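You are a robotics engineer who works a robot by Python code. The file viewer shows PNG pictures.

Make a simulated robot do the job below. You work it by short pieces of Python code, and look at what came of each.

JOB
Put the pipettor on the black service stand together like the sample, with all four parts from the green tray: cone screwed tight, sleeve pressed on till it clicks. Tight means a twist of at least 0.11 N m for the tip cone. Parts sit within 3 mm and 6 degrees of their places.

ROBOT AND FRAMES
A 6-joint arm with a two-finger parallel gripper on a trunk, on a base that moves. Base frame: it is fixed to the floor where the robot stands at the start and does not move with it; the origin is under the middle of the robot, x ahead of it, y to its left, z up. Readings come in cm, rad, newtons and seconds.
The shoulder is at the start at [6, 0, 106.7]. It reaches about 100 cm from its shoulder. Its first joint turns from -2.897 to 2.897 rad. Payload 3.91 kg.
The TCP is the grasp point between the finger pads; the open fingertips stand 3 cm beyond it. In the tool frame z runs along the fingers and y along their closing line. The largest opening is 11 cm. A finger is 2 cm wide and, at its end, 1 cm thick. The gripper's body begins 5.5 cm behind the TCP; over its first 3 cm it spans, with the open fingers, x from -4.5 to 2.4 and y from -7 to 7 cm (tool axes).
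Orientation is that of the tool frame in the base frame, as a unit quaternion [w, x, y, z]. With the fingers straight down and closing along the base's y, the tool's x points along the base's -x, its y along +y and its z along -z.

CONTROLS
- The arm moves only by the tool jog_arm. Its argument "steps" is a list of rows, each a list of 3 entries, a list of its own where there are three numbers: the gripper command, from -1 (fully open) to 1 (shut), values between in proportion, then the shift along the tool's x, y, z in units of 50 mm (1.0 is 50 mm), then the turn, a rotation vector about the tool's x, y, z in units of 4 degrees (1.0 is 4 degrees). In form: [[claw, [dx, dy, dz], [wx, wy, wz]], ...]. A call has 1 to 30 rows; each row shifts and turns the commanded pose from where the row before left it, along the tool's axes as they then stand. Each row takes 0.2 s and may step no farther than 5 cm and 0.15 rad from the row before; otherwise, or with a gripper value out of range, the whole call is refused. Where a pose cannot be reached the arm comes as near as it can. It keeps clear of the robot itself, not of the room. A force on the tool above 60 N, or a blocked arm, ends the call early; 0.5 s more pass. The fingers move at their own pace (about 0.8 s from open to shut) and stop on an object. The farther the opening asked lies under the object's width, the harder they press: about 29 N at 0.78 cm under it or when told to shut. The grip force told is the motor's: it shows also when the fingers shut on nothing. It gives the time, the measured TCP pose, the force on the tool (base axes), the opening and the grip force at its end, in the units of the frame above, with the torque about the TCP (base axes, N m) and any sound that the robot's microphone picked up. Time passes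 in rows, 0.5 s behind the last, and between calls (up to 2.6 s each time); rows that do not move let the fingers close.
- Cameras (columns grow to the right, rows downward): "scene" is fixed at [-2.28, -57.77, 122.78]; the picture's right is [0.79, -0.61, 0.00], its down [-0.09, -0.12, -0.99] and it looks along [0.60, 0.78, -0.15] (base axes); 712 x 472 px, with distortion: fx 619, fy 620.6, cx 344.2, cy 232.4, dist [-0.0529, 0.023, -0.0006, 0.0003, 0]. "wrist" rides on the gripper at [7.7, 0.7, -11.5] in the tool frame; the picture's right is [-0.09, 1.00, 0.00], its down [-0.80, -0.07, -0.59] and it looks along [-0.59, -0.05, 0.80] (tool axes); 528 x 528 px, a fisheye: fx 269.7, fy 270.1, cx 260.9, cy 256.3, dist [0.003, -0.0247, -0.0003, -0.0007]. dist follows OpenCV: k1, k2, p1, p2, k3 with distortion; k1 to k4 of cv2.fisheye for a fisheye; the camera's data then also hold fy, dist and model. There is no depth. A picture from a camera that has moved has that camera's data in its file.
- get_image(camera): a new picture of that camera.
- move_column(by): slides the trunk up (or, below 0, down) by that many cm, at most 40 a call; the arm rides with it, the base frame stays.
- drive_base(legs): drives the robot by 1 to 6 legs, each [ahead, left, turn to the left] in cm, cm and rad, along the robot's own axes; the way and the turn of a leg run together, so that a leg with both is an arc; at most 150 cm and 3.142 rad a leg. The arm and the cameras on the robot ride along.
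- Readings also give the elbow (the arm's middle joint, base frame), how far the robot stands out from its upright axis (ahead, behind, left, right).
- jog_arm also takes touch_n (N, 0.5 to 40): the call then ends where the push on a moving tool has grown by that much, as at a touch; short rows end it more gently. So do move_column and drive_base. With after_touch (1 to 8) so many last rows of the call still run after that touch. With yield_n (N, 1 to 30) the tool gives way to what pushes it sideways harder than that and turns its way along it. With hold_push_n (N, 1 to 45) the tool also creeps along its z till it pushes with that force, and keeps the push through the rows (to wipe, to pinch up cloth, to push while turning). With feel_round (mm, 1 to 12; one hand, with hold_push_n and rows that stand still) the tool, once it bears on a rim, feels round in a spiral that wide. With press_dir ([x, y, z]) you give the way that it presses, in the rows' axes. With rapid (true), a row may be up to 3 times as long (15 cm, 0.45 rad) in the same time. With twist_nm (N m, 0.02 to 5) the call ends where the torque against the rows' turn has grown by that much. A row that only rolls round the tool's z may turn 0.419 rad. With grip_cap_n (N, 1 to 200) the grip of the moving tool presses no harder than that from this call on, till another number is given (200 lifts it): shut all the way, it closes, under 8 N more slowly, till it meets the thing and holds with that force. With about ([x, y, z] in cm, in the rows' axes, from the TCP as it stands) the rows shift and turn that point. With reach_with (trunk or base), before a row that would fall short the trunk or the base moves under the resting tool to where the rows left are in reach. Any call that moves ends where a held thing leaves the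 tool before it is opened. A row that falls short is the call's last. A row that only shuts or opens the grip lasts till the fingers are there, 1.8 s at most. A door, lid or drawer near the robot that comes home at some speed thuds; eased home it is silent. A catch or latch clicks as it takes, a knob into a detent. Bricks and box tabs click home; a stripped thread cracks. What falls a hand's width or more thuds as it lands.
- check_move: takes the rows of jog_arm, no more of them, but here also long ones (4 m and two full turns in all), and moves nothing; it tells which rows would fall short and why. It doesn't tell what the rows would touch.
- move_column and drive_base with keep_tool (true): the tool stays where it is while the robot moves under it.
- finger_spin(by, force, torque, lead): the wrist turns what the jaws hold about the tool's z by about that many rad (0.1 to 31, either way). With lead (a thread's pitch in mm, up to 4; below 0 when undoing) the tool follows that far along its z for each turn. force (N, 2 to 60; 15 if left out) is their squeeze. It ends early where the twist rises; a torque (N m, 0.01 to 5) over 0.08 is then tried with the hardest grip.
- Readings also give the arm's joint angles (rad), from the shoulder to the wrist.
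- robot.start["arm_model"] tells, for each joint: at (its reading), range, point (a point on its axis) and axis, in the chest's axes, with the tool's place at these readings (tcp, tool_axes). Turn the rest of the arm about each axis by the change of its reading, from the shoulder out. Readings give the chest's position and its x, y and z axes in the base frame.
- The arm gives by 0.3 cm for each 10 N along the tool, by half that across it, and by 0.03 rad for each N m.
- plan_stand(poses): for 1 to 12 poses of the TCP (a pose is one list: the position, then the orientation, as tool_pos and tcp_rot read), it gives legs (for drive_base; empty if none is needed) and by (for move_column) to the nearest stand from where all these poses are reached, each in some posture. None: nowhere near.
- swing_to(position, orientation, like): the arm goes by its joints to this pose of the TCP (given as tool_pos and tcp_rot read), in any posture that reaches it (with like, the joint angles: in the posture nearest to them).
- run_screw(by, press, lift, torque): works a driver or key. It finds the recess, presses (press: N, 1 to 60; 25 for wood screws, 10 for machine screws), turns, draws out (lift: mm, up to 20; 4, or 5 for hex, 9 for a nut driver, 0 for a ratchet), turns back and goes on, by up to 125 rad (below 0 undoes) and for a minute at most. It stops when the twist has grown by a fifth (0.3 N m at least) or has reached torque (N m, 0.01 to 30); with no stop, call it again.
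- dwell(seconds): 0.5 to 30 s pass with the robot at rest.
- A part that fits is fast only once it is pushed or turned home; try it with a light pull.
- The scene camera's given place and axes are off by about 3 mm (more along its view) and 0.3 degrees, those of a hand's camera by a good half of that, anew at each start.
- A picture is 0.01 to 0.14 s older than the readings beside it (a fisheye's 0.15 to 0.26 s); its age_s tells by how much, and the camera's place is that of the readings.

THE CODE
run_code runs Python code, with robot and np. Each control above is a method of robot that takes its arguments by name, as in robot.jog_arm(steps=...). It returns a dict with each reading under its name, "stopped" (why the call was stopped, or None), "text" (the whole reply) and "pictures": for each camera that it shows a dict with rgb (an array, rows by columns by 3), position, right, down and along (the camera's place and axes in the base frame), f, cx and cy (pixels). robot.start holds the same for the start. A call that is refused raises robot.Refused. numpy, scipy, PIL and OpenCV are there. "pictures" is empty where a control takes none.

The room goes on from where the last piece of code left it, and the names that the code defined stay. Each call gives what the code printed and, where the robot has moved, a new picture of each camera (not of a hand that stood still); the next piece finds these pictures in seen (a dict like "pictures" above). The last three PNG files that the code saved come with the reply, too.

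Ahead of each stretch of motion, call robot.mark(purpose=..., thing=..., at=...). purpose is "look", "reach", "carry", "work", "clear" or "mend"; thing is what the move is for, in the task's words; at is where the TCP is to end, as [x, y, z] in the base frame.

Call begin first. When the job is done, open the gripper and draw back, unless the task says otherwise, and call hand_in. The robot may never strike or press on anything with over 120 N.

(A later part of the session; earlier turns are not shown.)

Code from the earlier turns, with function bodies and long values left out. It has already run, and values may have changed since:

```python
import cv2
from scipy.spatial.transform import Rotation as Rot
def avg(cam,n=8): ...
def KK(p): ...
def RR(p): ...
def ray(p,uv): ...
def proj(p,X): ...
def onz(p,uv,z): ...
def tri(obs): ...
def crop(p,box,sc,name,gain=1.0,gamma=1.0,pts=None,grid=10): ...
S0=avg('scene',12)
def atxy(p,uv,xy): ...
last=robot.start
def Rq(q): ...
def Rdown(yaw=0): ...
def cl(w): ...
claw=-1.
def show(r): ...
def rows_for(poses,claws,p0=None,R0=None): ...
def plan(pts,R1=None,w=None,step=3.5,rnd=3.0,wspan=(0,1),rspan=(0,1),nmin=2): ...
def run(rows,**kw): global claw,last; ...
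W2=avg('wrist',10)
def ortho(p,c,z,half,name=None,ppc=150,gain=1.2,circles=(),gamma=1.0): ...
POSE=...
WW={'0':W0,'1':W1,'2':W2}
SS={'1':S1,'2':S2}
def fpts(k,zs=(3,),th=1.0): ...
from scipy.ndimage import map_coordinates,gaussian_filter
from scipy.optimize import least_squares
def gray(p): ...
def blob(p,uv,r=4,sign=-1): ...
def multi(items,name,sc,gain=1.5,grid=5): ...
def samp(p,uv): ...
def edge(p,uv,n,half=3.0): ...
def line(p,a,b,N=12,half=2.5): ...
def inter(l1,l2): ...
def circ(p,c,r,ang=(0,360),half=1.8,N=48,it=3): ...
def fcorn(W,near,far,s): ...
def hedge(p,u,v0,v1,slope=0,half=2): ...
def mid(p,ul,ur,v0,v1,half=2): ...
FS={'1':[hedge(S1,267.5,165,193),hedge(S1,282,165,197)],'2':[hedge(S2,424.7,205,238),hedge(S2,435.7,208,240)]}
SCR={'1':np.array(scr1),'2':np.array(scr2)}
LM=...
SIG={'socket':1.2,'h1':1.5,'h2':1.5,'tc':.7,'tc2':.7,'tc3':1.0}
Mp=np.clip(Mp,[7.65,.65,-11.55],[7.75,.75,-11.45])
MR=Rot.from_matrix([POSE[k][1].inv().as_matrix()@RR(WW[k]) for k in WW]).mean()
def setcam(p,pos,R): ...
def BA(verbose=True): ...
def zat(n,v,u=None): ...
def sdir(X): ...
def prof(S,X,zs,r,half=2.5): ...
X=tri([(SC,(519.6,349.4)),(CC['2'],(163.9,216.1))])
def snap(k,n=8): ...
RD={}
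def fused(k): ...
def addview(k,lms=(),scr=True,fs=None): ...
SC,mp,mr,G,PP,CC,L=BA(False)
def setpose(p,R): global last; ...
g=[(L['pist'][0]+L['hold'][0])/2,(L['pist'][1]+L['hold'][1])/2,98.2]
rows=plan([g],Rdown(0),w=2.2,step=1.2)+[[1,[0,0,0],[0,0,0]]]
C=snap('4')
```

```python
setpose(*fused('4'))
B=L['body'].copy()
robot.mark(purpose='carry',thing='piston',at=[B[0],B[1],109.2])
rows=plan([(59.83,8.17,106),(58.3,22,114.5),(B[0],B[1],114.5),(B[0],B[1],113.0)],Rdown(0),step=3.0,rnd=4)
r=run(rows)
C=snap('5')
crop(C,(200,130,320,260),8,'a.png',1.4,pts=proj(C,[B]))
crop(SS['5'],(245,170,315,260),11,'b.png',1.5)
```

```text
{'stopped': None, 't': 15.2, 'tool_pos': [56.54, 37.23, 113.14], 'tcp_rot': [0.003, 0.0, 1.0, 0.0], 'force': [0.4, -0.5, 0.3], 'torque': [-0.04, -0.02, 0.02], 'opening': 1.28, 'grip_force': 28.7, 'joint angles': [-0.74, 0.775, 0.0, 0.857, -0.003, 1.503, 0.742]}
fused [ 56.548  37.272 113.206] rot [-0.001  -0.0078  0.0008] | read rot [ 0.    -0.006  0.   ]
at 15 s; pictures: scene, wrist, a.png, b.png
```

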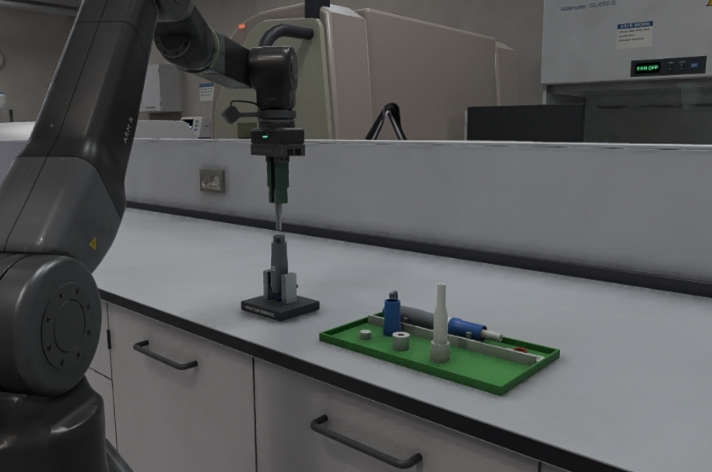

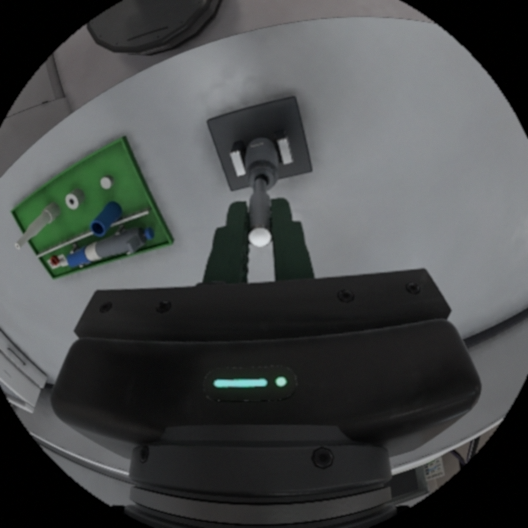

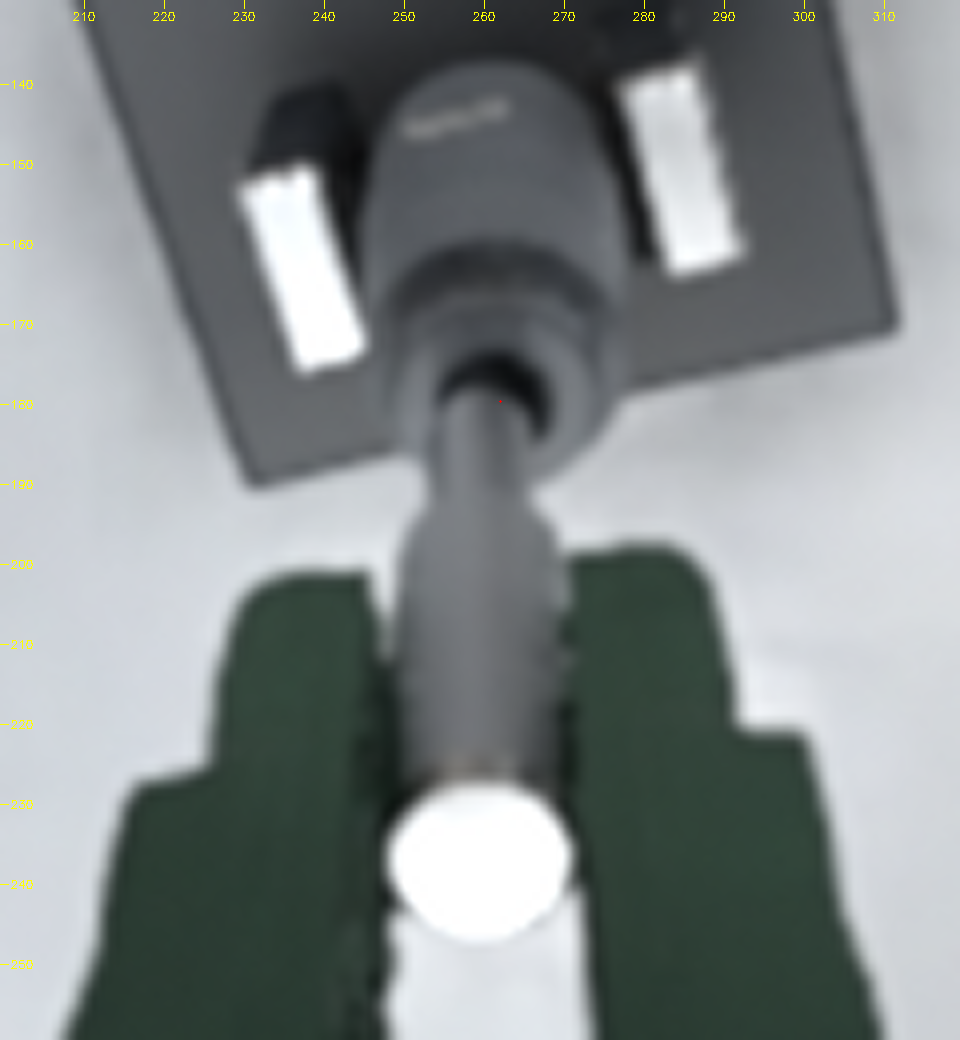

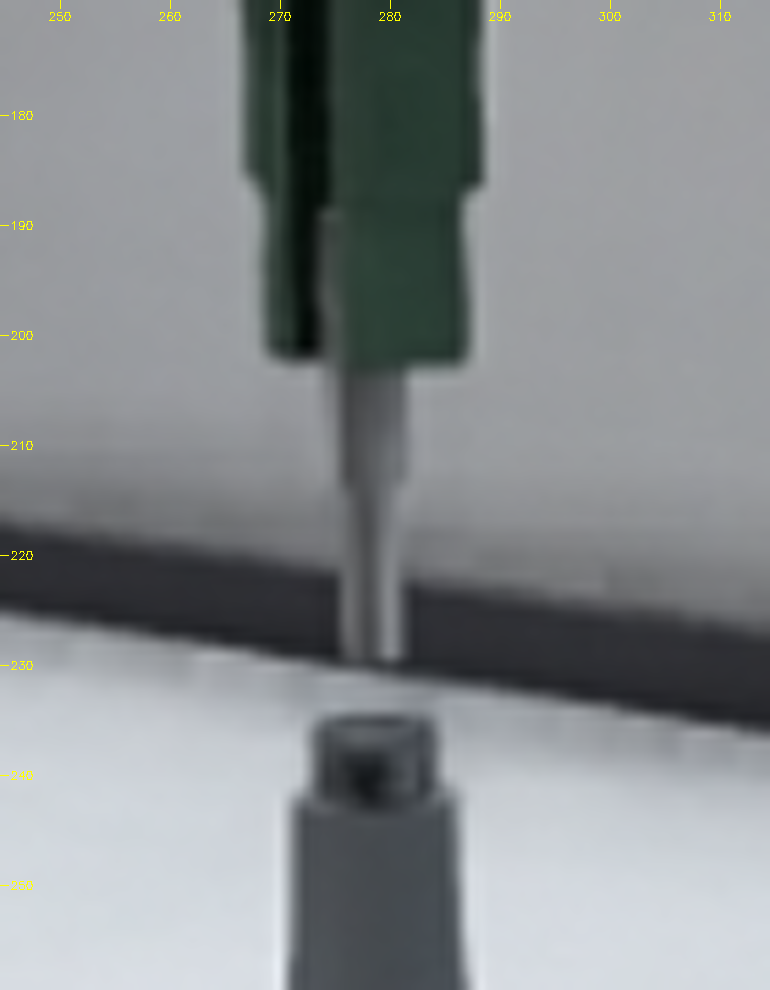

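```python
C=CC['5']
c=circ(C,B,.52,(80,250),half=1.5);print(c);LM['body']['5']=tuple(c[2])
addview('5',[('ped',.9,(0,360)),('hold',1.3,(0,360))])
print(mid(SS['5'],275.6,281.2,225,228),mid(SS['5'],268.5,287,191,200),mid(SS['5'],267,288.3,172,183),mid(SS['5'],273,284.3,236,240))
LM['body']['S']=(278.55,235.1)
SC,mp,mr,G,PP,CC,L=BA(False);p5,R5=PP['5'][:2];print(p5,(R5*Rdown().inv()).as_rotvec());B=L['body'].copy();C=CC['5']
print('tip z',zat('body',229.7),'shoulder',zat('body',213.5))
print(prof(SS['5'],B,[105.5,105.8,106.1],.5).round(3),prof(SS['5'],B,[103.9,103.5,102.5,102],1.2).round(3),prof(SS['5'],B,[110.6,111.5,112.4,114,116],1.7).round(3))
def wprof(C,X,zs,r,half=2.5):
    d=np.array(X)[:2]-C['position'][:2];D=np.linalg.norm(d);d/=D;s=np.array([-d[1],d[0],0]);d=np.r_[d,0];out=[]
    a=np.arcsin(r/D)
    for z in zs:
        an=[]
        for sg in(-1,1):
            P=np.array([X[0],X[1],z])+sg*s*r*np.cos(a)-d*r*np.sin(a);u=proj(C,P);t=proj(C,P+[0,0,.05])-u
            e=edge(C,u,(t[1],-t[0]),half)[0];q=ray(C,e);an.append(np.arctan2(q@s,q@d))
        out.append([z,np.mean(an)*D,2*D*np.sin((an[1]-an[0])/2)])
    return np.array(out)
print(wprof(C,B,[105.6,106,106.5,107,107.5],.45).round(3),wprof(C,B,[108.6,109,109.5],.68).round(3),wprof(C,B,[98,99,100,101],1.45).round(3))
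ortho(C,B,B[2],2,'a.png',ppc=220,gain=1.8,circles=[(B[0],B[1],.52),(B[0],B[1],1.03)]);
```

```text
(array([ 56.73459231,  37.36180152, 104.2208766 ]), np.float64(0.5943630800872818), array([261.05861183, 180.48720288]), np.float64(0.006441068186173649))
ped (array([58.56610906, 14.7790763 , 91.62810455]), np.float64(0.9145956708569426), array([105.25469482, 182.69037554]), np.float64(0.013338355114259782))
hold (array([59.8138979 ,  7.88631622, 92.6774084 ]), np.float64(1.3391029143302224), array([ 71.30699963, 201.1971868 ]), np.float64(0.013959632944285389))
scr [[1.44, -2.24], [-0.63, -1.78], [-1.11, -3.35], [-0.16, 0.19]]
(np.float64(278.26), np.float64(226.5), np.float64(5.72)) (np.float64(277.78), np.float64(195.5), np.float64(18.44)) (np.float64(277.51), np.float64(177.5), np.float64(21.63)) (np.float64(278.59), np.float64(238.0), np.float64(11.4))
cost 25.541200385932182 
 [ 0.6101  0.5304 -0.1484 -0.004   0.0045 -0.0019 -0.308  -0.0512  0.0743 -0.0025 -0.0015 -0.0007  0.9428  2.9808  2.2809 -6.4438  2.5136  4.5661  0.1622] 
 [0.1869 0.1609 0.192  0.0017 0.0019 0.0019 0.0338 0.0199 0.0802 0.0012 0.0019 0.0014 0.0134 0.0732 0.0234 0.0768 0.018  0.0245 0.0243]
ped [58.495 14.938 91.669] [0.04 0.04 0.09]
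sleeve [63.314 14.018 96.109] [0.05 0.04 0.09]
pist [59.749  8.104 97.91 ] [0.04 0.03 0.09]
hold [59.716  8.094 92.718] [0.04 0.04 0.09]
cone [ 60.973   1.25  101.614] [0.04 0.04 0.08]
body [ 56.699  37.409 104.232] [0.05 0.04 0.1 ]
tc [52.696 19.445 91.29 ] [0.08 0.07 0.14]
tc2 [75.792 -8.662 91.46 ] [0.13 0.1  0.14]
tc3 [ 58.457 -11.723  91.339] [0.11 0.12 0.14]
socket [100.332 154.221 104.955] [1.53 2.45 0.55]
h1 [42.846 44.596 80.76 ] [0.32 0.39 0.34]
h2 [40.033 61.429 80.665] [0.35 0.47 0.39]
[ 56.53340597  37.30502004 113.17535941] [-0.00004899 -0.00710744  0.00059866]
tip z 105.23 shoulder 108.17
[[105.5    -0.      1.018]
 [105.8    -0.004   1.031]
 [106.1     0.      1.029]] [[103.9     0.015   2.083]
 [103.5     0.022   2.049]
 [102.5    -0.007   2.739]
 [102.     -0.007   2.768]] [[110.6     0.029   3.326]
 [111.5     0.014   3.297]
 [112.4     0.002   3.174]
 [114.      0.021   3.867]
 [116.      0.028   3.892]]
[[105.6    -0.213   0.878]
 [106.      0.002   1.266]
 [106.5    -0.129   0.954]
 [107.     -0.112   1.088]
 [107.5    -0.072   1.225]] [[108.6    -0.086   1.432]
 [109.     -0.1     1.385]
 [109.5    -0.16    1.311]] [[ 98.      0.022   3.297]
 [ 99.      0.037   3.266]
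 [100.     -0.055   3.391]
 [101.     -0.215   2.902]]
at 15 s; pictures: a.png
```

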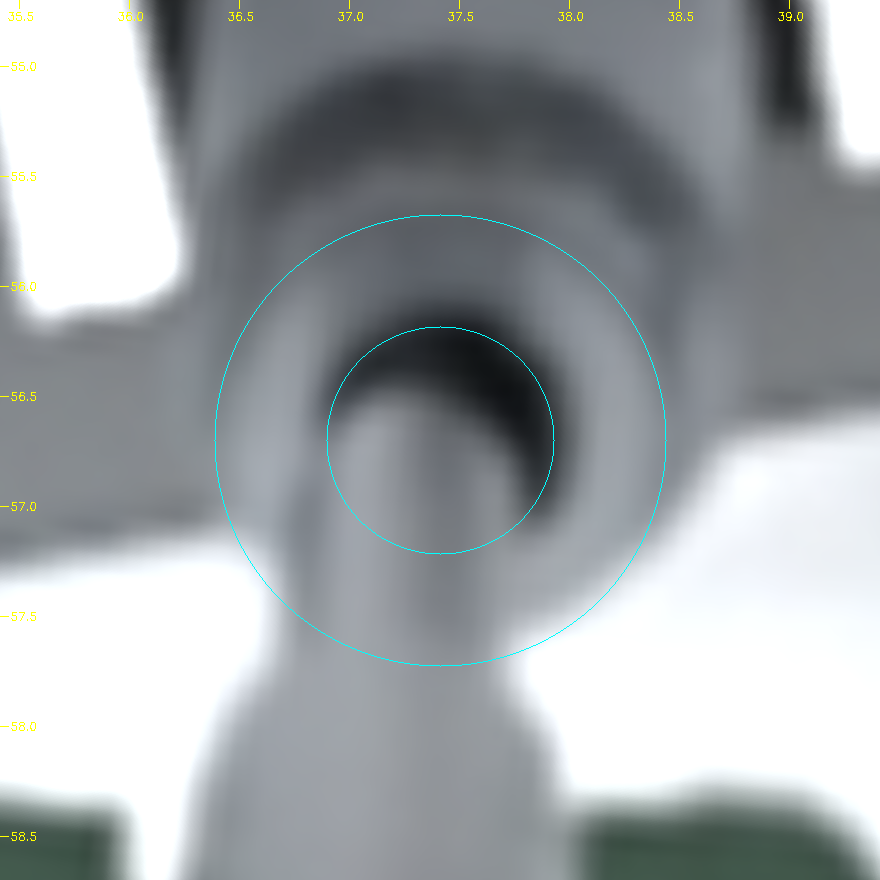

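```python
def rel(d,n=2,rot=(0,0,0),c=None,R=None):
    R=Rq(last['tcp_rot']) if R is None else R
    return [[claw if c is None else c,(R.inv().apply(d)/5/n).tolist(),(np.degrees(R.inv().apply(rot))/4/n).tolist()] for _ in range(n)]
r=run(rel([0.10,0.11,-0.7],3,rot=(0,0.003,0)),touch_n=3)
C=snap('6')
print(prof(SS['6'],B,[105.3,105.6,106.0],.5).round(3))
print(wprof(C,B,[105.5,105.8,106.1,106.4],.48,1.5).round(3),wprof(C,B,[107.8,108.2,108.6],.68,1.5).round(3),wprof(C,B,[98,98.5,99],1.62).round(3))
print(circ(C,B,.58,(80,250),half=1.2))
ortho(C,B,B[2],2,'a.png',ppc=220,gain=1.8,circles=[(B[0],B[1],.59),(B[0],B[1],1.03)]);
crop(SS['6'],(255,195,305,255),14,'b.png',1.5)
```

```text
{'stopped': None, 't': 16.3, 'tool_pos': [56.63, 37.42, 112.41], 'tcp_rot': [0.002, 0.001, 1.0, 0.001], 'force': [0.2, 0.4, -0.9], 'torque': [0.01, 0.0, -0.04], 'opening': 1.28, 'grip_force': 28.8, 'joint angles': [-0.74, 0.782, 0.0, 0.867, -0.003, 1.487, 0.742]}
fused [ 56.592  37.459 112.38 ] rot [ 0.0003 -0.0051 -0.0007] | read rot [ 0.002 -0.004 -0.002]
[[105.3    -0.011   1.019]
 [105.6    -0.011   1.027]
 [106.     -0.005   1.025]]
[[105.5    -0.087   1.033]
 [105.8    -0.031   0.952]
 [106.1     0.081   1.084]
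 [106.4     0.045   1.158]] [[107.8     0.074   1.43 ]
 [108.2    -0.018   1.58 ]
 [108.6    -0.058   1.412]] [[98.    -0.055  3.742]
 [98.5   -0.024  3.7  ]
 [99.     0.008  3.612]]
(array([ 56.70936892,  37.48945631, 104.23208374]), np.float64(0.4458572411712564), array([260.08664532, 183.81242996]), np.float64(0.011895007519218565))
at 16 s; pictures: scene, wrist, a.png, b.png
```

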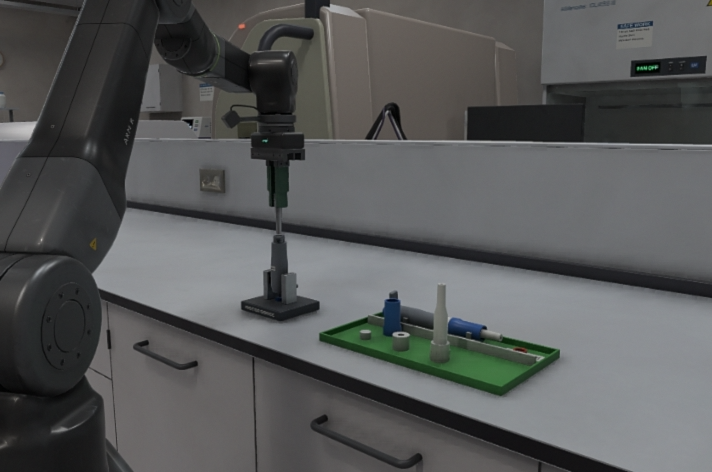

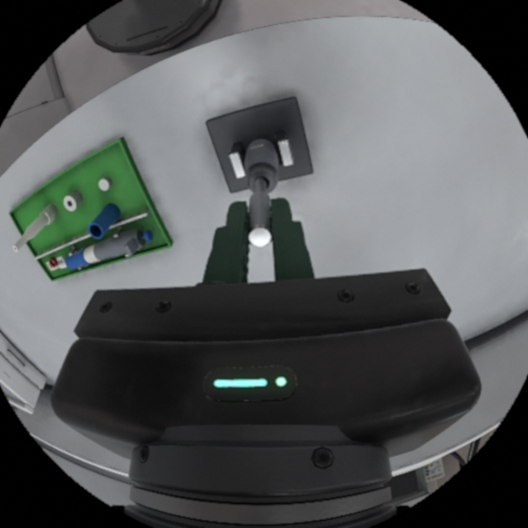

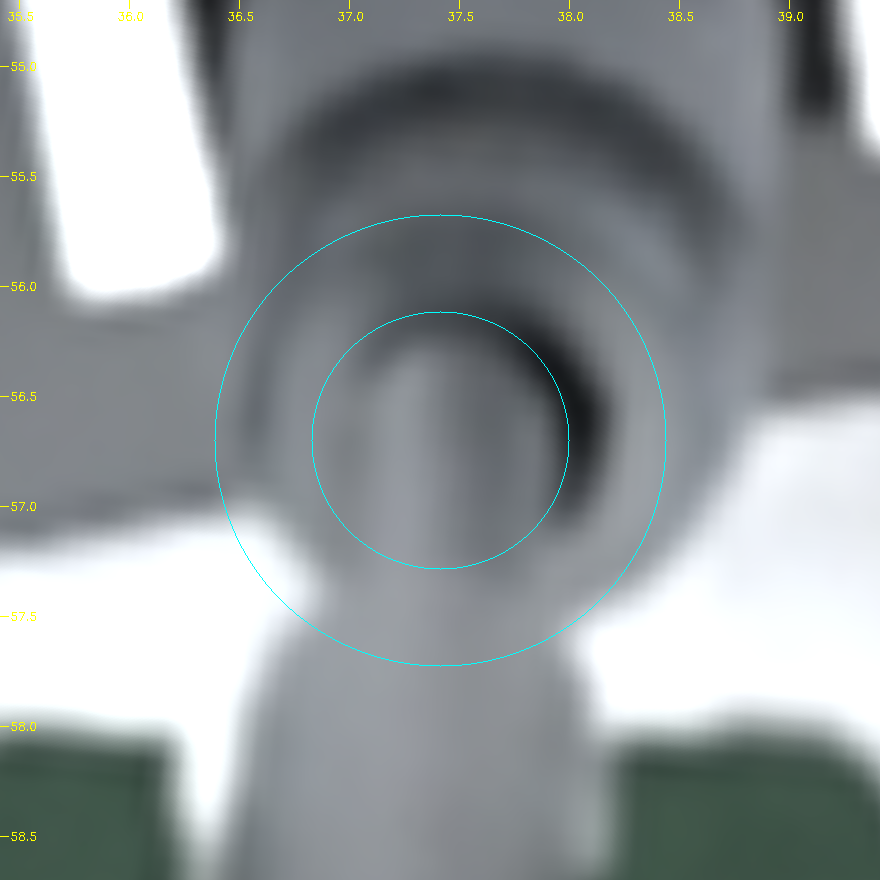

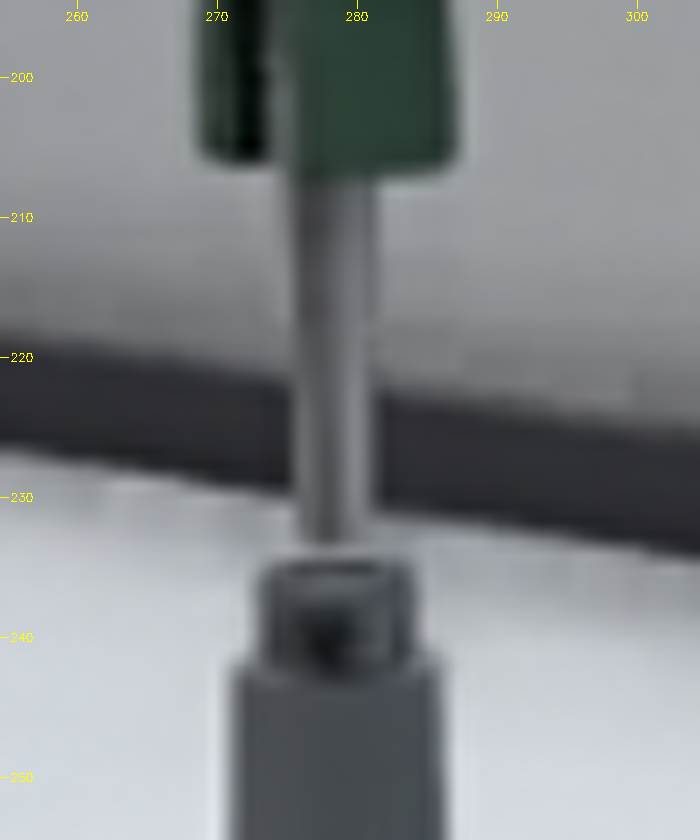

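```python
C5=CC['5']
def g8(p): return np.clip(gray(p),0,255).astype(np.uint8)
crop(C5,(195,85,325,205),8,'a.png',1.4)
jz=zat('body',272.3);bz=zat('body',301.5);print(jz,bz)
feat=[((237,163),jz),((284.5,151),jz),((231,190),bz),((311.5,170.5),bz),((207,122),bz),((296.5,97.5),bz),((105.25,182.7),91.67),((71.3,201.2),92.72),((125,137),91.3),((174,243),91.3),((148,212),91.9),((256.5,144),98.6)]
F3=np.array([onz(C5,u,z) for u,z in feat]);F2=np.array([u for u,z in feat],np.float32);print(F3.round(2))
def vpose(k,verbose=True,sel=None):
    p,R=fused(k);C=setcam(WW[k],p+R.apply(mp),R*mr);obs=[];idx=[]
    for i,X in enumerate(F3):
        if sel is not None and i not in sel: continue
        h=2.0 if i!=11 else 1.0
        a=ortho_raw(C5,X,X[2],h);b=ortho_raw(C,X,X[2],h+.7)
        m=cv2.matchTemplate(b,a,cv2.TM_CCOEFF_NORMED);_,sc,_,(u,v)=cv2.minMaxLoc(m)
        if sc<.85 or not(0<u<m.shape[1]-1 and 0<v<m.shape[0]-1): continue
        du=.5*(m[v,u-1]-m[v,u+1])/(m[v,u-1]-2*m[v,u]+m[v,u+1]);dv=.5*(m[v-1,u]-m[v+1,u])/(m[v-1,u]-2*m[v,u]+m[v+1,u])
        obs.append(proj(C,X+[(v+dv)/20-.7,(u+du)/20-.7,0]));idx.append(i)
    obs=np.array(obs)
    def mk(x):
        Rn=Rot.from_rotvec(x[3:])*R;return setcam(WW[k],p+x[:3]+Rn.apply(mp),Rn*mr),p+x[:3],Rn
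    s=least_squares(lambda x:np.r_[(proj(mk(x)[0],F3[idx])-obs).ravel()/.15,x[:3]/.1,x[3:]/.003],np.zeros(6),loss='soft_l1',x_scale=[.1]*3+[.003]*3)
    C,pn,Rn=mk(s.x);CC[k]=C;VP[k]=(pn,Rn)
    print('visual',pn.round(3),(Rn*Rdown().inv()).as_rotvec().round(4),'minus fused',s.x[:3].round(3),idx,'rms',(s.fun[:-6].std()*.15).round(2))
    return C
VP={}
def ortho_raw(p,c,z,half,ppc=20):
    n=int(round(2*half*ppc)); g=(np.arange(n)+.5)/ppc-half
    Y,X=np.meshgrid(c[1]+g,c[0]+g);uv=proj(p,np.c_[X.ravel(),Y.ravel(),np.full(n*n,z)])
    return map_coordinates(gray(p),[uv[:,1],uv[:,0]],order=1).reshape(n,n).astype(np.float32)
C=vpose('6');print('view5',p5,(R5*Rdown().inv()).as_rotvec())
print('tip5',p5+R5.apply([0,0,7.95]),'tip6',VP['6'][0]+VP['6'][1].apply([0,0,7.95]),B)
ortho(C,B,B[2],2,'b.png',ppc=220,gain=1.8,circles=[(B[0],B[1],.59),(B[0],B[1],1.03)]);
print(RD['5']['text'],'\n',RD['6']['text'])
```

```text
97.35 91.85
[[57.11 34.9  97.35]
 [56.23 39.87 97.35]
 [62.34 33.03 91.85]
 [60.47 43.56 91.85]
 [53.04 31.33 91.85]
 [51.06 42.04 91.85]
 [58.49 14.93 91.67]
 [59.73  8.07 92.72]
 [52.83 19.9  91.3 ]
 [70.13 22.87 91.3 ]
 [64.08 20.57 91.9 ]
 [54.98 37.14 98.6 ]]
visual [ 56.543  37.339 112.512] [-0.0017 -0.0065  0.0002] minus fused [-0.049 -0.12   0.133] [0, 1, 2, 3, 4, 5, 6, 7, 8, 9, 10, 11] rms 0.19
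view5 [ 56.53340597  37.30502004 113.17535941] [-0.00004899 -0.00710744  0.00059866]
tip5 [ 56.58990978  37.30464748 105.22556022] tip6 [ 56.59441678  37.32583949 104.56264935] [ 56.69870165  37.40924    104.23208374]
t: 15.2
tool_pos: [56.54, 37.23, 113.14]
tcp_rot: [0.003, 0.0, 1.0, 0.0]
force: [0.4, -0.5, 0.3]
torque: [-0.04, -0.02, 0.02]
opening: 1.28
grip_force: 28.7
joint angles: [-0.74, 0.775, 0.0, 0.857, -0.003, 1.503, 0.742]
elbow: [25.47, 17.75, 140.96]
joints allow a turn about the tool's z of: [2.269, -3.665]
trunk travel left (down, up): [-48.2, 5.8]
robot x, y, heading: [0.3, 0.34, -0.002]
stands out: [61.5, 28.0, 46.9, 28.0]
chest position: [0.17, 0.1, 106.67]
chest axes: [[1.0, 0.0, -0.0011], [0.0, 1.0, -0.0013], [0.0011, 0.0013, 1.0]] 
 t: 16.3
tool_pos: [56.63, 37.42, 112.41]
tcp_rot: [0.002, 0.001, 1.0, 0.001]
force: [0.2, 0.4, -0.9]
torque: [0.01, 0.0, -0.04]
opening: 1.28
grip_force: 28.8
joint angles: [-0.74, 0.782, 0.0, 0.867, -0.003, 1.487, 0.742]
elbow: [25.63, 17.67, 140.77]
joints allow a turn about the tool's z of: [2.269, -3.665]
trunk travel left (down, up): [-48.2, 5.8]
robot x, y, heading: [0.3, 0.34, -0.002]
stands out: [61.6, 28.0, 47.1, 28.0]
chest position: [0.18, 0.11, 106.67]
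chest axes: [[1.0, 0.0, -0.0012], [0.0, 1.0, -0.0014], [0.0012, 0.0014, 1.0]]
at 16 s; pictures: a.png, b.png
```

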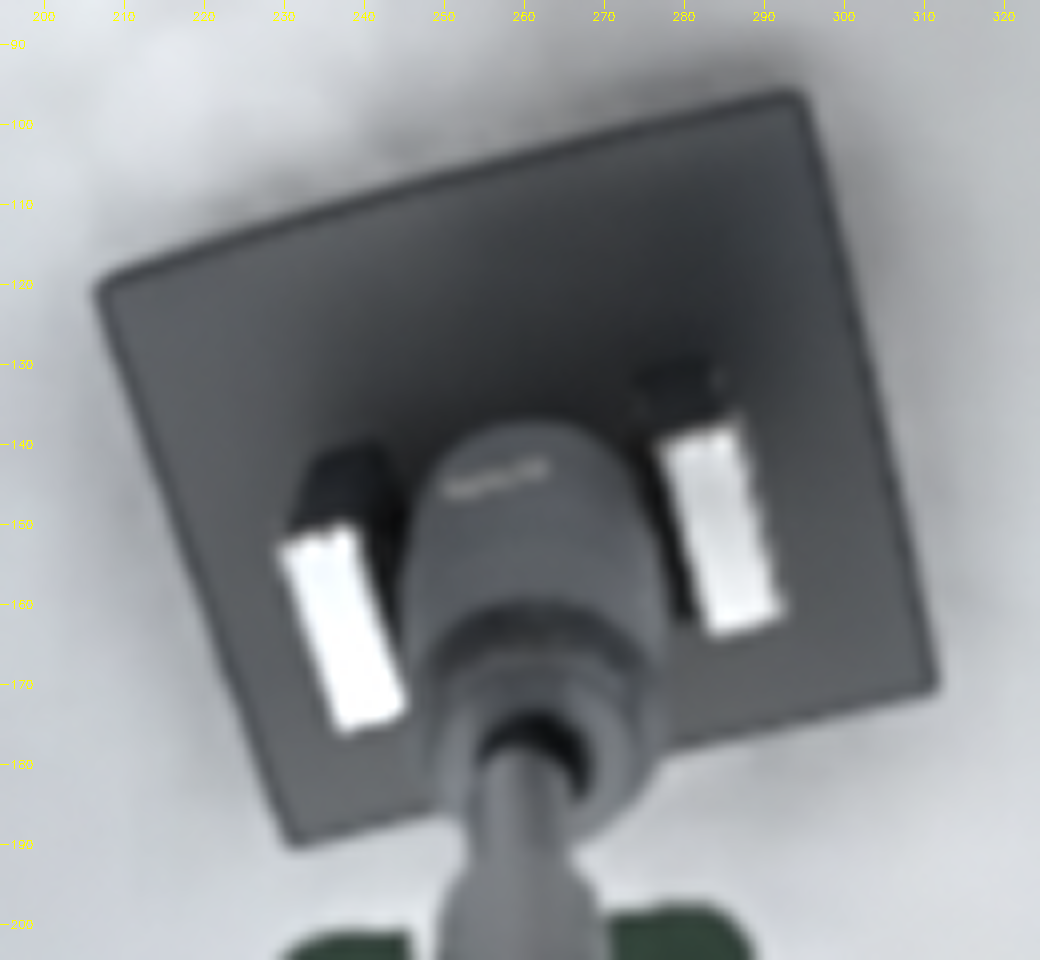

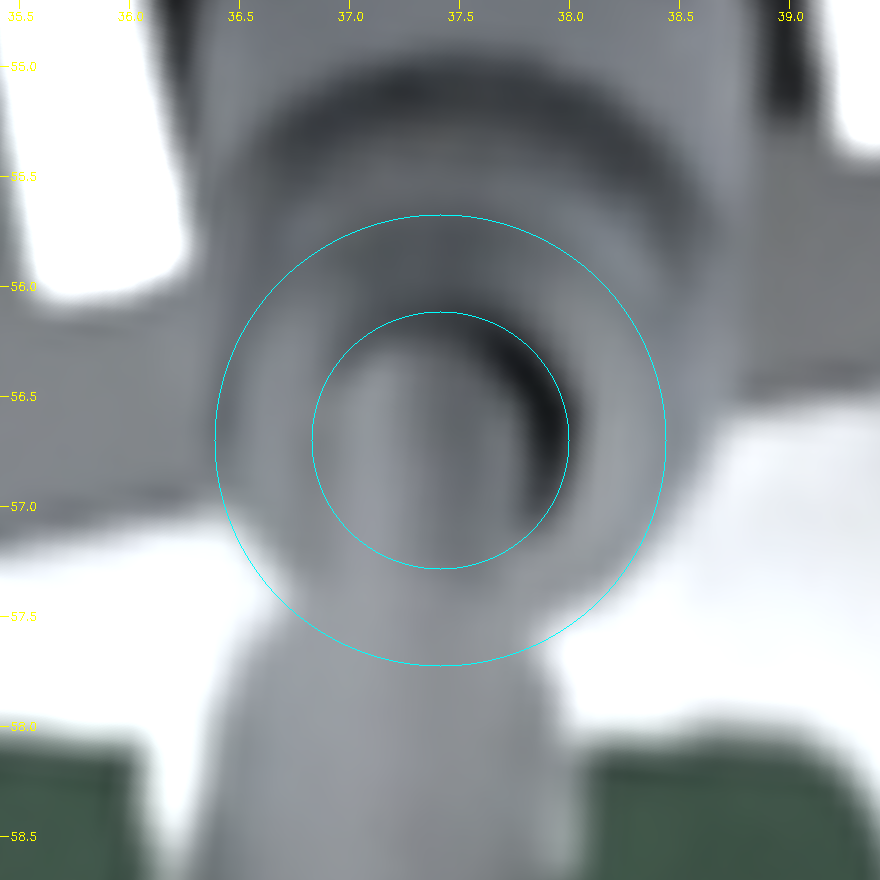

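```python
R=VP['6'][1]
rows=rel([0.10,0.11,-0.1],2,rot=(0,0.002,0),R=R)+rel([0,0,-0.75],5,R=R)+rel([0,0,-2.0],5,R=R)+rel([0,0,-0.9],8,R=R)
r=run(rows,touch_n=3)
snap('7');C=vpose('7')
ortho(C,B,B[2],2.5,'a.png',ppc=180,gain=1.8,circles=[(B[0],B[1],.59),(B[0],B[1],1.03)]);
crop(SS['7'],(255,195,305,255),14,'b.png',1.5)
```

```text
{'stopped': "stopped in row 19: the force on the tool changed by as much as was asked; the commanded pose now lies on the row's line, as far along as the tool got", 't': 20.5, 'tool_pos': [56.78, 37.49, 109.21], 'tcp_rot': [-0.001, 0.001, 1.0, 0.002], 'force': [-0.7, -0.5, 0.5], 'torque': [0.01, 0.01, -0.02], 'opening': 1.28, 'grip_force': 28.9, 'joint angles': [-0.738, 0.81, 0.0, 0.909, 0.005, 1.421, 0.738]}
fused [ 56.72   37.535 109.174] rot [0.0041 0.0024 0.0004] | read rot [ 0.004  0.002 -0.002]
visual [ 56.656  37.432 109.256] [0.0032 0.0018 0.    ] minus fused [-0.063 -0.103  0.082] [0, 1, 3, 4, 5, 6, 7, 8, 9, 10, 11] rms 0.21
at 21 s; pictures: scene, wrist, a.png, b.png
```

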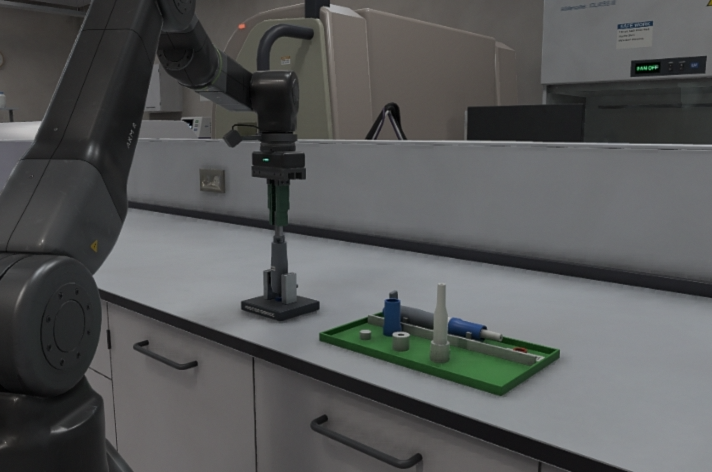

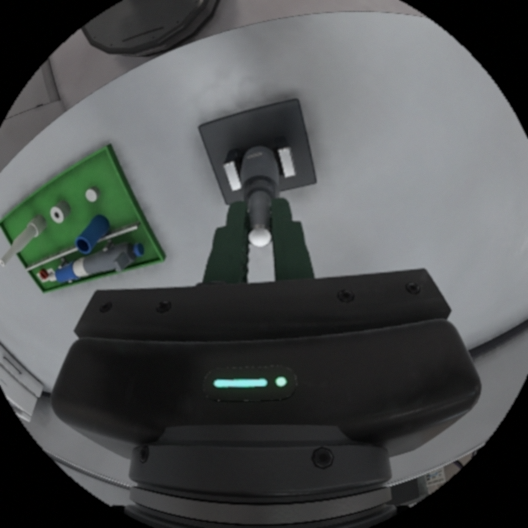

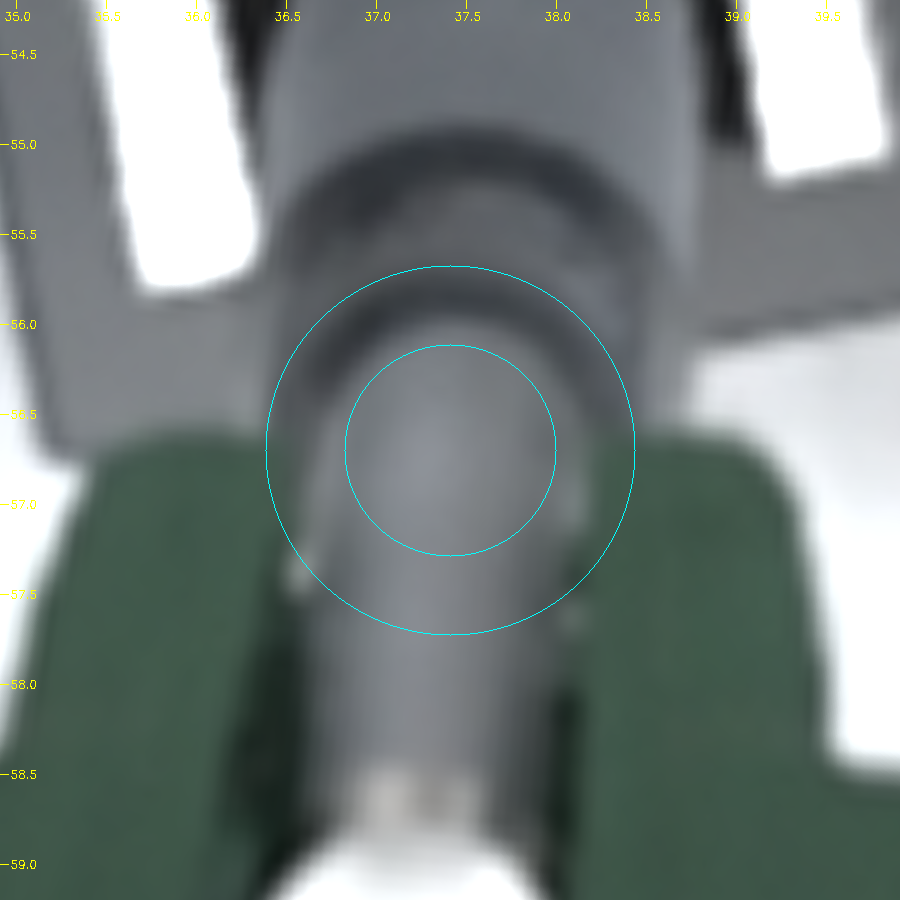

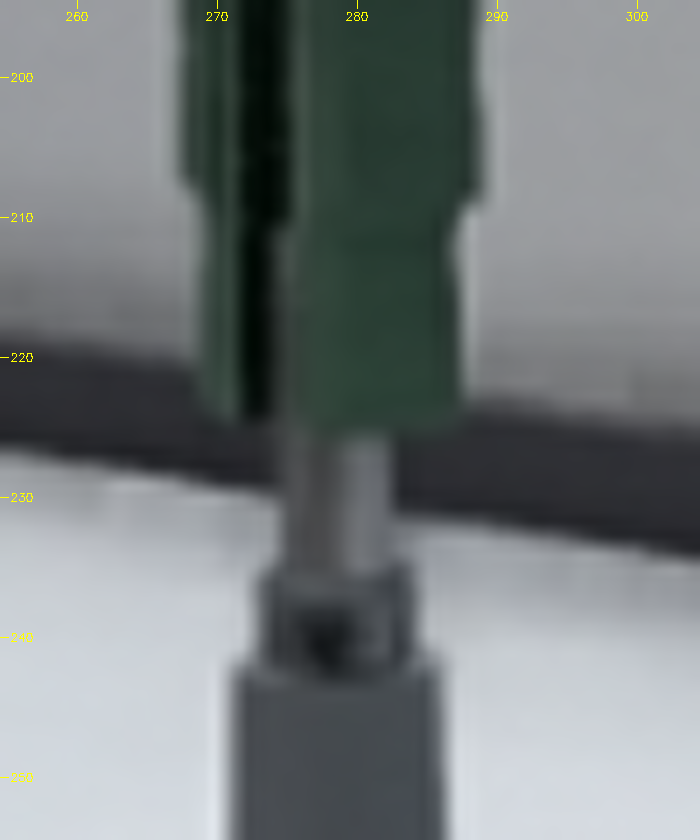

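```python
X=tri([(SC,(519.6,349.4)),(CC['2'],(163.9,216.1))]);print('ring',X);RING=X[0]
setpose(*fused('7'))
p=np.array(last['tool_pos'])
robot.mark(purpose='clear',thing='piston',at=[p[0],p[1],114])
r=robot.jog_arm(steps=[[cl(2.9),[0,0,0],[0,0,0]]]);claw=cl(2.9);show(r)
assert r['opening']>2.5
robot.mark(purpose='reach',thing='red seal ring',at=[RING[0],RING[1],93.7])
rows=plan([(p[0],p[1],116),(63.5,19,111),(RING[0],RING[1],103),(RING[0],RING[1],96.5)],Rdown(0),step=3.2,rnd=3)
r=run(rows)
C=snap('8')
crop(C,(190,130,330,270),7,'a.png',1.2,pts=proj(C,[RING]))
ortho(C,RING,RING[2],3,'b.png',ppc=150,circles=[(RING[0],RING[1],1.05),(RING[0],RING[1],.75)]);
multi([(SS['8'],(255,195,305,275)),(SS['8'],(485,290,550,370))],'c.png',11)
```

```text
ring (array([71.2008209 , -5.0011039 , 91.38387144]), [array([-0.3 ,  0.18]), array([-0.2 ,  0.35])])
{'stopped': None, 't': 21.3, 'tool_pos': [56.62, 37.55, 109.19], 'tcp_rot': [-0.001, 0.001, 1.0, 0.002], 'force': [-0.1, 0.5, -0.1], 'mean force': [0.1, 0.09, 0.5], 'torque': [0.01, -0.02, -0.01], 'opening': 2.93, 'grip_force': 0.1, 'joint angles': [-0.74, 0.808, 0.0, 0.911, 0.005, 1.421, 0.74]}
{'stopped': None, 't': 27.0, 'tool_pos': [71.37, -5.13, 96.61], 'tcp_rot': [0.0, 0.001, 1.0, -0.001], 'force': [0.8, 0.2, -0.4], 'torque': [0.01, -0.03, 0.02], 'opening': 2.93, 'grip_force': 0.1, 'joint angles': [-0.021, 0.986, 0.0, 0.948, 0.0, 1.204, 0.023]}
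fused [71.364 -5.067 96.494] rot [-0.0004 -0.0011  0.0002] | read rot [-0.002  0.    -0.002]
at 27 s; pictures: scene, wrist, a.png, b.png, c.png
```

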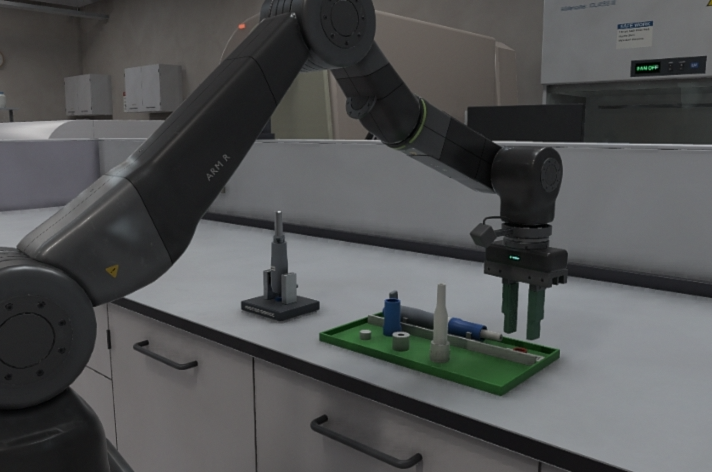

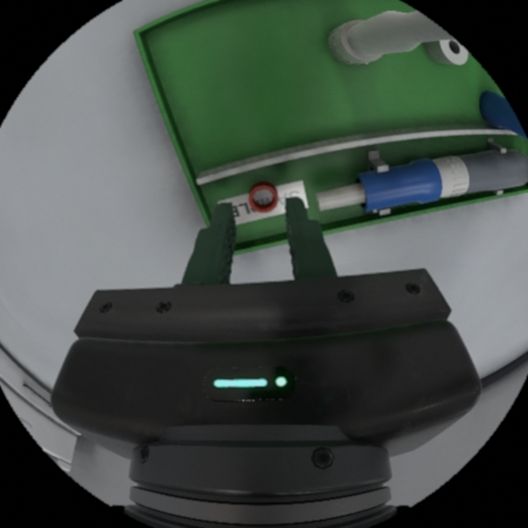

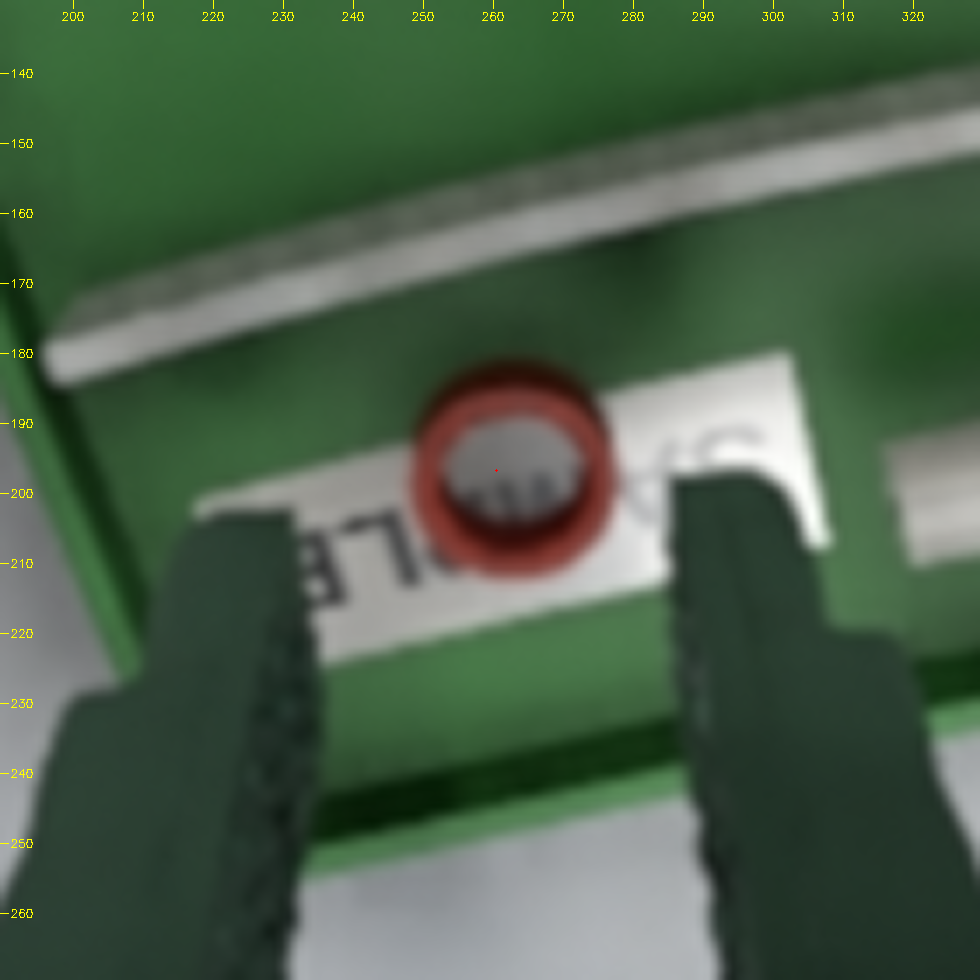

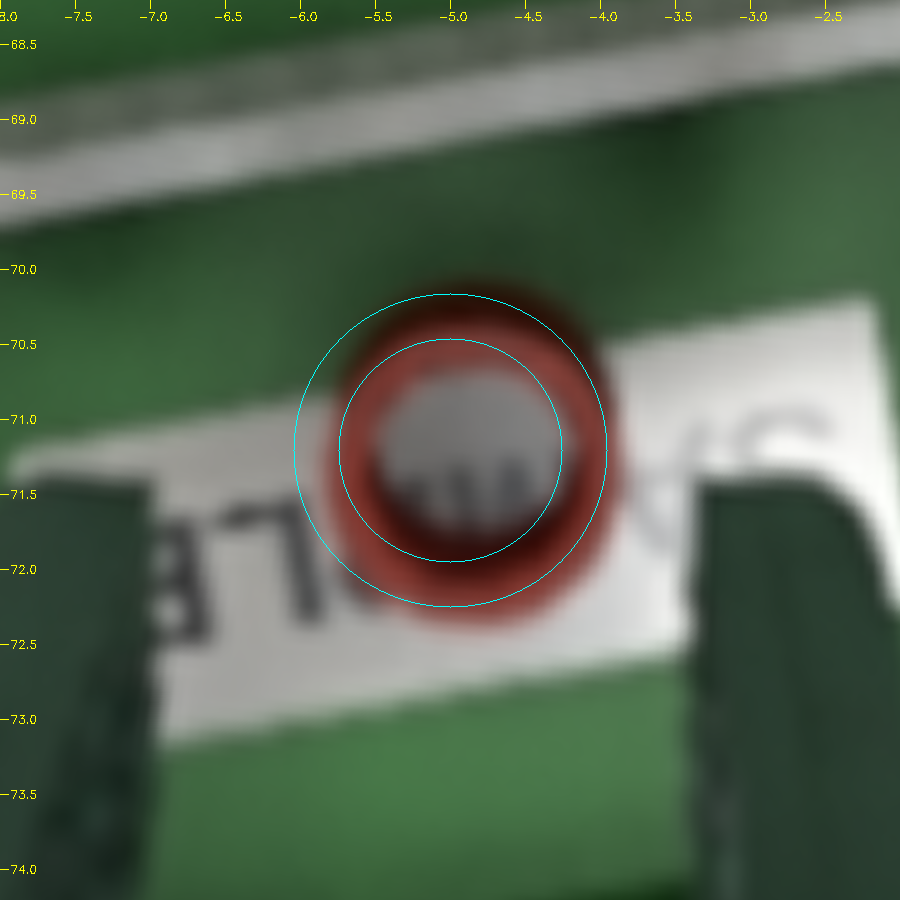

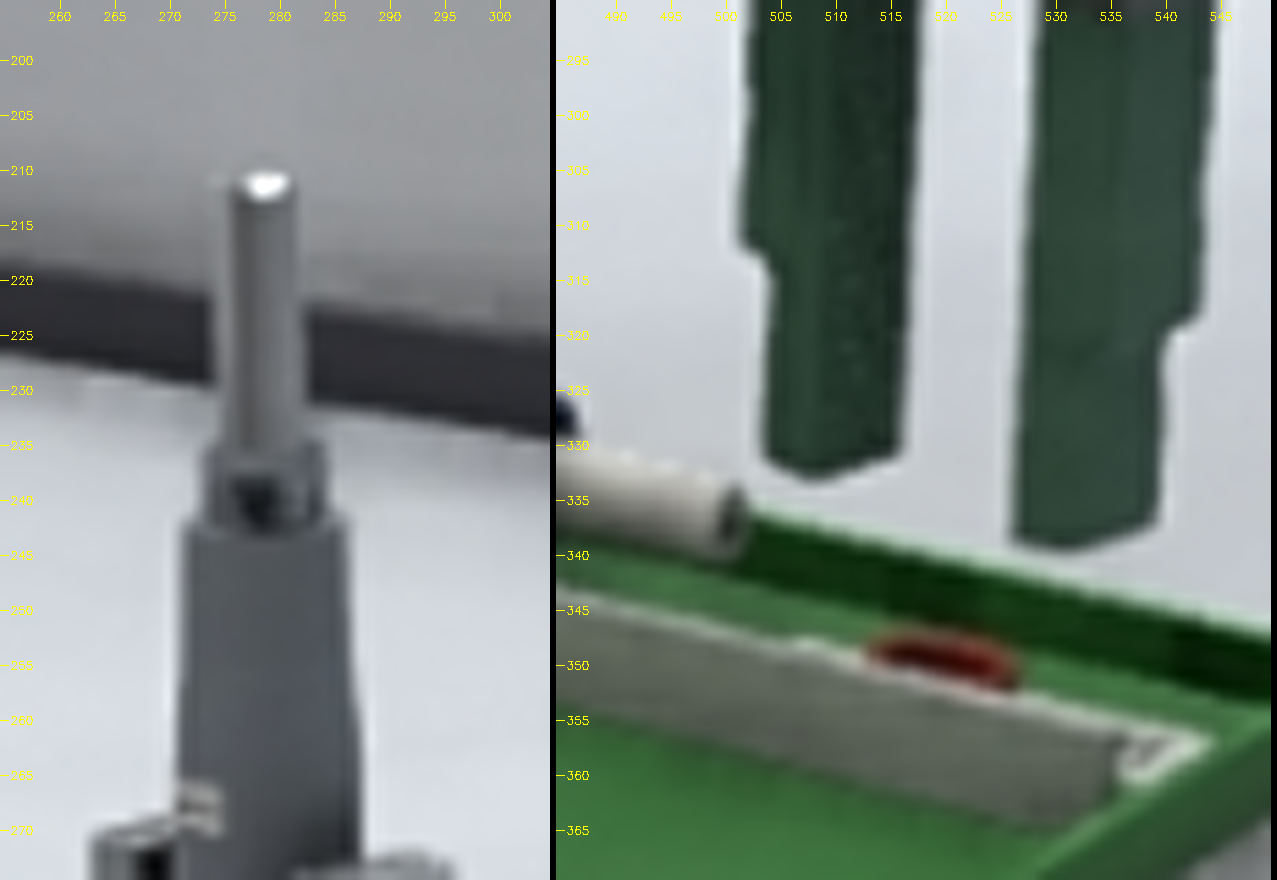

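```python
C=CC['8']
def redness(p):
    q=dict(p);a=p['rgb'].astype(float);q['rgb']=np.repeat((a[...,0]-a[...,1]*.5-a[...,2]*.5)[...,None],3,2);return q
c=circ(redness(C),[71.38,-4.82,RING[2]],1.0,half=1.2);print(c);print(circ(redness(C),[71.38,-4.82,RING[2]],.72,half=1.2))
LM['ring']={'S':(519.6,349.4),'2':(163.9,216.1),'8':tuple(c[2])};SIG['ring']=.35
def corner(W,c,a,b):
    c=np.array(c,float);a=np.array(a,float);b=np.array(b,float)
    return tuple(inter(line(W,c+(a-c)*.25,a,half=1.5),line(W,c+(b-c)*.25,b,half=1.5)))
LM['lab1']={'2':corner(W2,(184.7,204),(175,207.3),(187.5,210)),'8':corner(C,(302.5,179.7),(284,184),(306,196))}
LM['lab2']={'2':corner(W2,(143.3,217.5),(153,214.2),(149,229)),'8':(216.6,200.8)};SIG['lab2']=.5
LM['lab3']={'2':corner(W2,(150.7,232.7),(165,228),(145,221)),'S':(544.8,356.6)};SIG['lab3']=.5
print({k:LM[k] for k in('lab1','lab2','lab3')})
addview('8',[],fs=(-2,2.3))
SC,mp,mr,G,PP,CC,L=BA(False);p8,R8=PP['8'][:2];print(p8,(R8*Rdown().inv()).as_rotvec());C=CC['8'];RING=L['ring']
for z in(90.5,90.6,90.7,90.8): print(z,proj(C,[RING[0]-1,RING[1],z]),proj(C,[RING[0]+.72,RING[1],z]))
print(edge(C,(262.7,181),(0,1),2),edge(redness(C),(262.7,181),(0,1),1.5),edge(C,(263,204.5),(0,1),1.5))
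print('ring in tool',R8.inv().apply(RING-p8))
```

```text
(array([71.34708388, -4.8527912 , 91.38387144]), np.float64(1.0135426105782743), array([262.77206342, 198.57857806]), np.float64(0.02495874305554527))
(array([71.31283166, -4.83757906, 91.38387144]), np.float64(0.6659391937703628), array([262.95674974, 198.09561854]), np.float64(0.02091773551530619))
{'lab1': {'2': (np.float64(184.59298253983036), np.float64(204.47646638959358)), '8': (np.float64(302.2199352102262), np.float64(179.76261491683513))}, 'lab2': {'2': (np.float64(143.16958474884308), np.float64(217.87992158561008)), '8': (216.6, 200.8)}, 'lab3': {'2': (np.float64(150.56504478989876), np.float64(232.05803139234476)), 'S': (544.8, 356.6)}}
scr [[-0.24, -0.29], [-0.28, -0.49], [-0.36, -0.43], [-0.4, -0.48]]
cost 46.91081457060861 
 [ 0.5692  0.4234 -0.1956 -0.0036  0.0039 -0.0016 -0.2963 -0.0719  0.0693 -0.003  -0.0021 -0.0026  0.943   2.9768  2.2868 -6.4559  2.5126  4.5639  0.1642] 
 [0.1637 0.1449 0.1852 0.0015 0.0018 0.0019 0.0304 0.019  0.0792 0.0011 0.0018 0.0013 0.0132 0.0734 0.021  0.0763 0.0152 0.0196 0.0228]
ped [58.542 14.964 91.643] [0.04 0.03 0.09]
sleeve [63.367 14.05  96.09 ] [0.04 0.03 0.09]
pist [59.807  8.117 97.887] [0.03 0.03 0.09]
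hold [59.779  8.113 92.684] [0.04 0.03 0.09]
cone [ 61.041   1.256 101.598] [0.03 0.03 0.08]
body [ 56.693  37.432 104.241] [0.05 0.04 0.1 ]
tc [52.726 19.461 91.262] [0.07 0.07 0.14]
tc2 [75.938 -8.625 91.41 ] [0.12 0.09 0.14]
tc3 [ 58.563 -11.716  91.287] [0.11 0.11 0.14]
socket [100.604 154.908 104.977] [1.54 2.47 0.54]
h1 [42.888 44.686 80.719] [0.32 0.39 0.34]
h2 [40.058 61.532 80.63 ] [0.35 0.47 0.39]
ring [71.328 -4.914 91.338] [0.05 0.04 0.1 ]
lab1 [70.415 -2.131 90.651] [0.06 0.04 0.14]
lab2 [71.403 -8.131 90.845] [0.13 0.09 0.28]
lab3 [73.682 -7.819 90.582] [0.09 0.07 0.12]
[71.30173826 -5.10510759 96.5434053 ] [-0.00132871 -0.00056607  0.00008652]
90.5 [261.20829584 180.35033476] [263.27277158 202.89452244]
90.6 [261.21274766 180.8608532 ] [263.28643374 203.49565294]
90.7 [261.2172424  181.37657084] [263.30021315 204.10247697]
90.8 [261.22178065 181.89756352] [263.31411118 204.71506948]
(array([262.7       , 180.86411061]), np.float64(15.220246085670972)) (array([262.7       , 181.01120499]), np.float64(15.893847825958984)) (array([263.        , 203.56171021]), np.float64(23.362777720058467))
ring in tool [-0.02309715  0.19799827  5.20525336]
at 27 s; pictures: none, as the robot has not moved
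```

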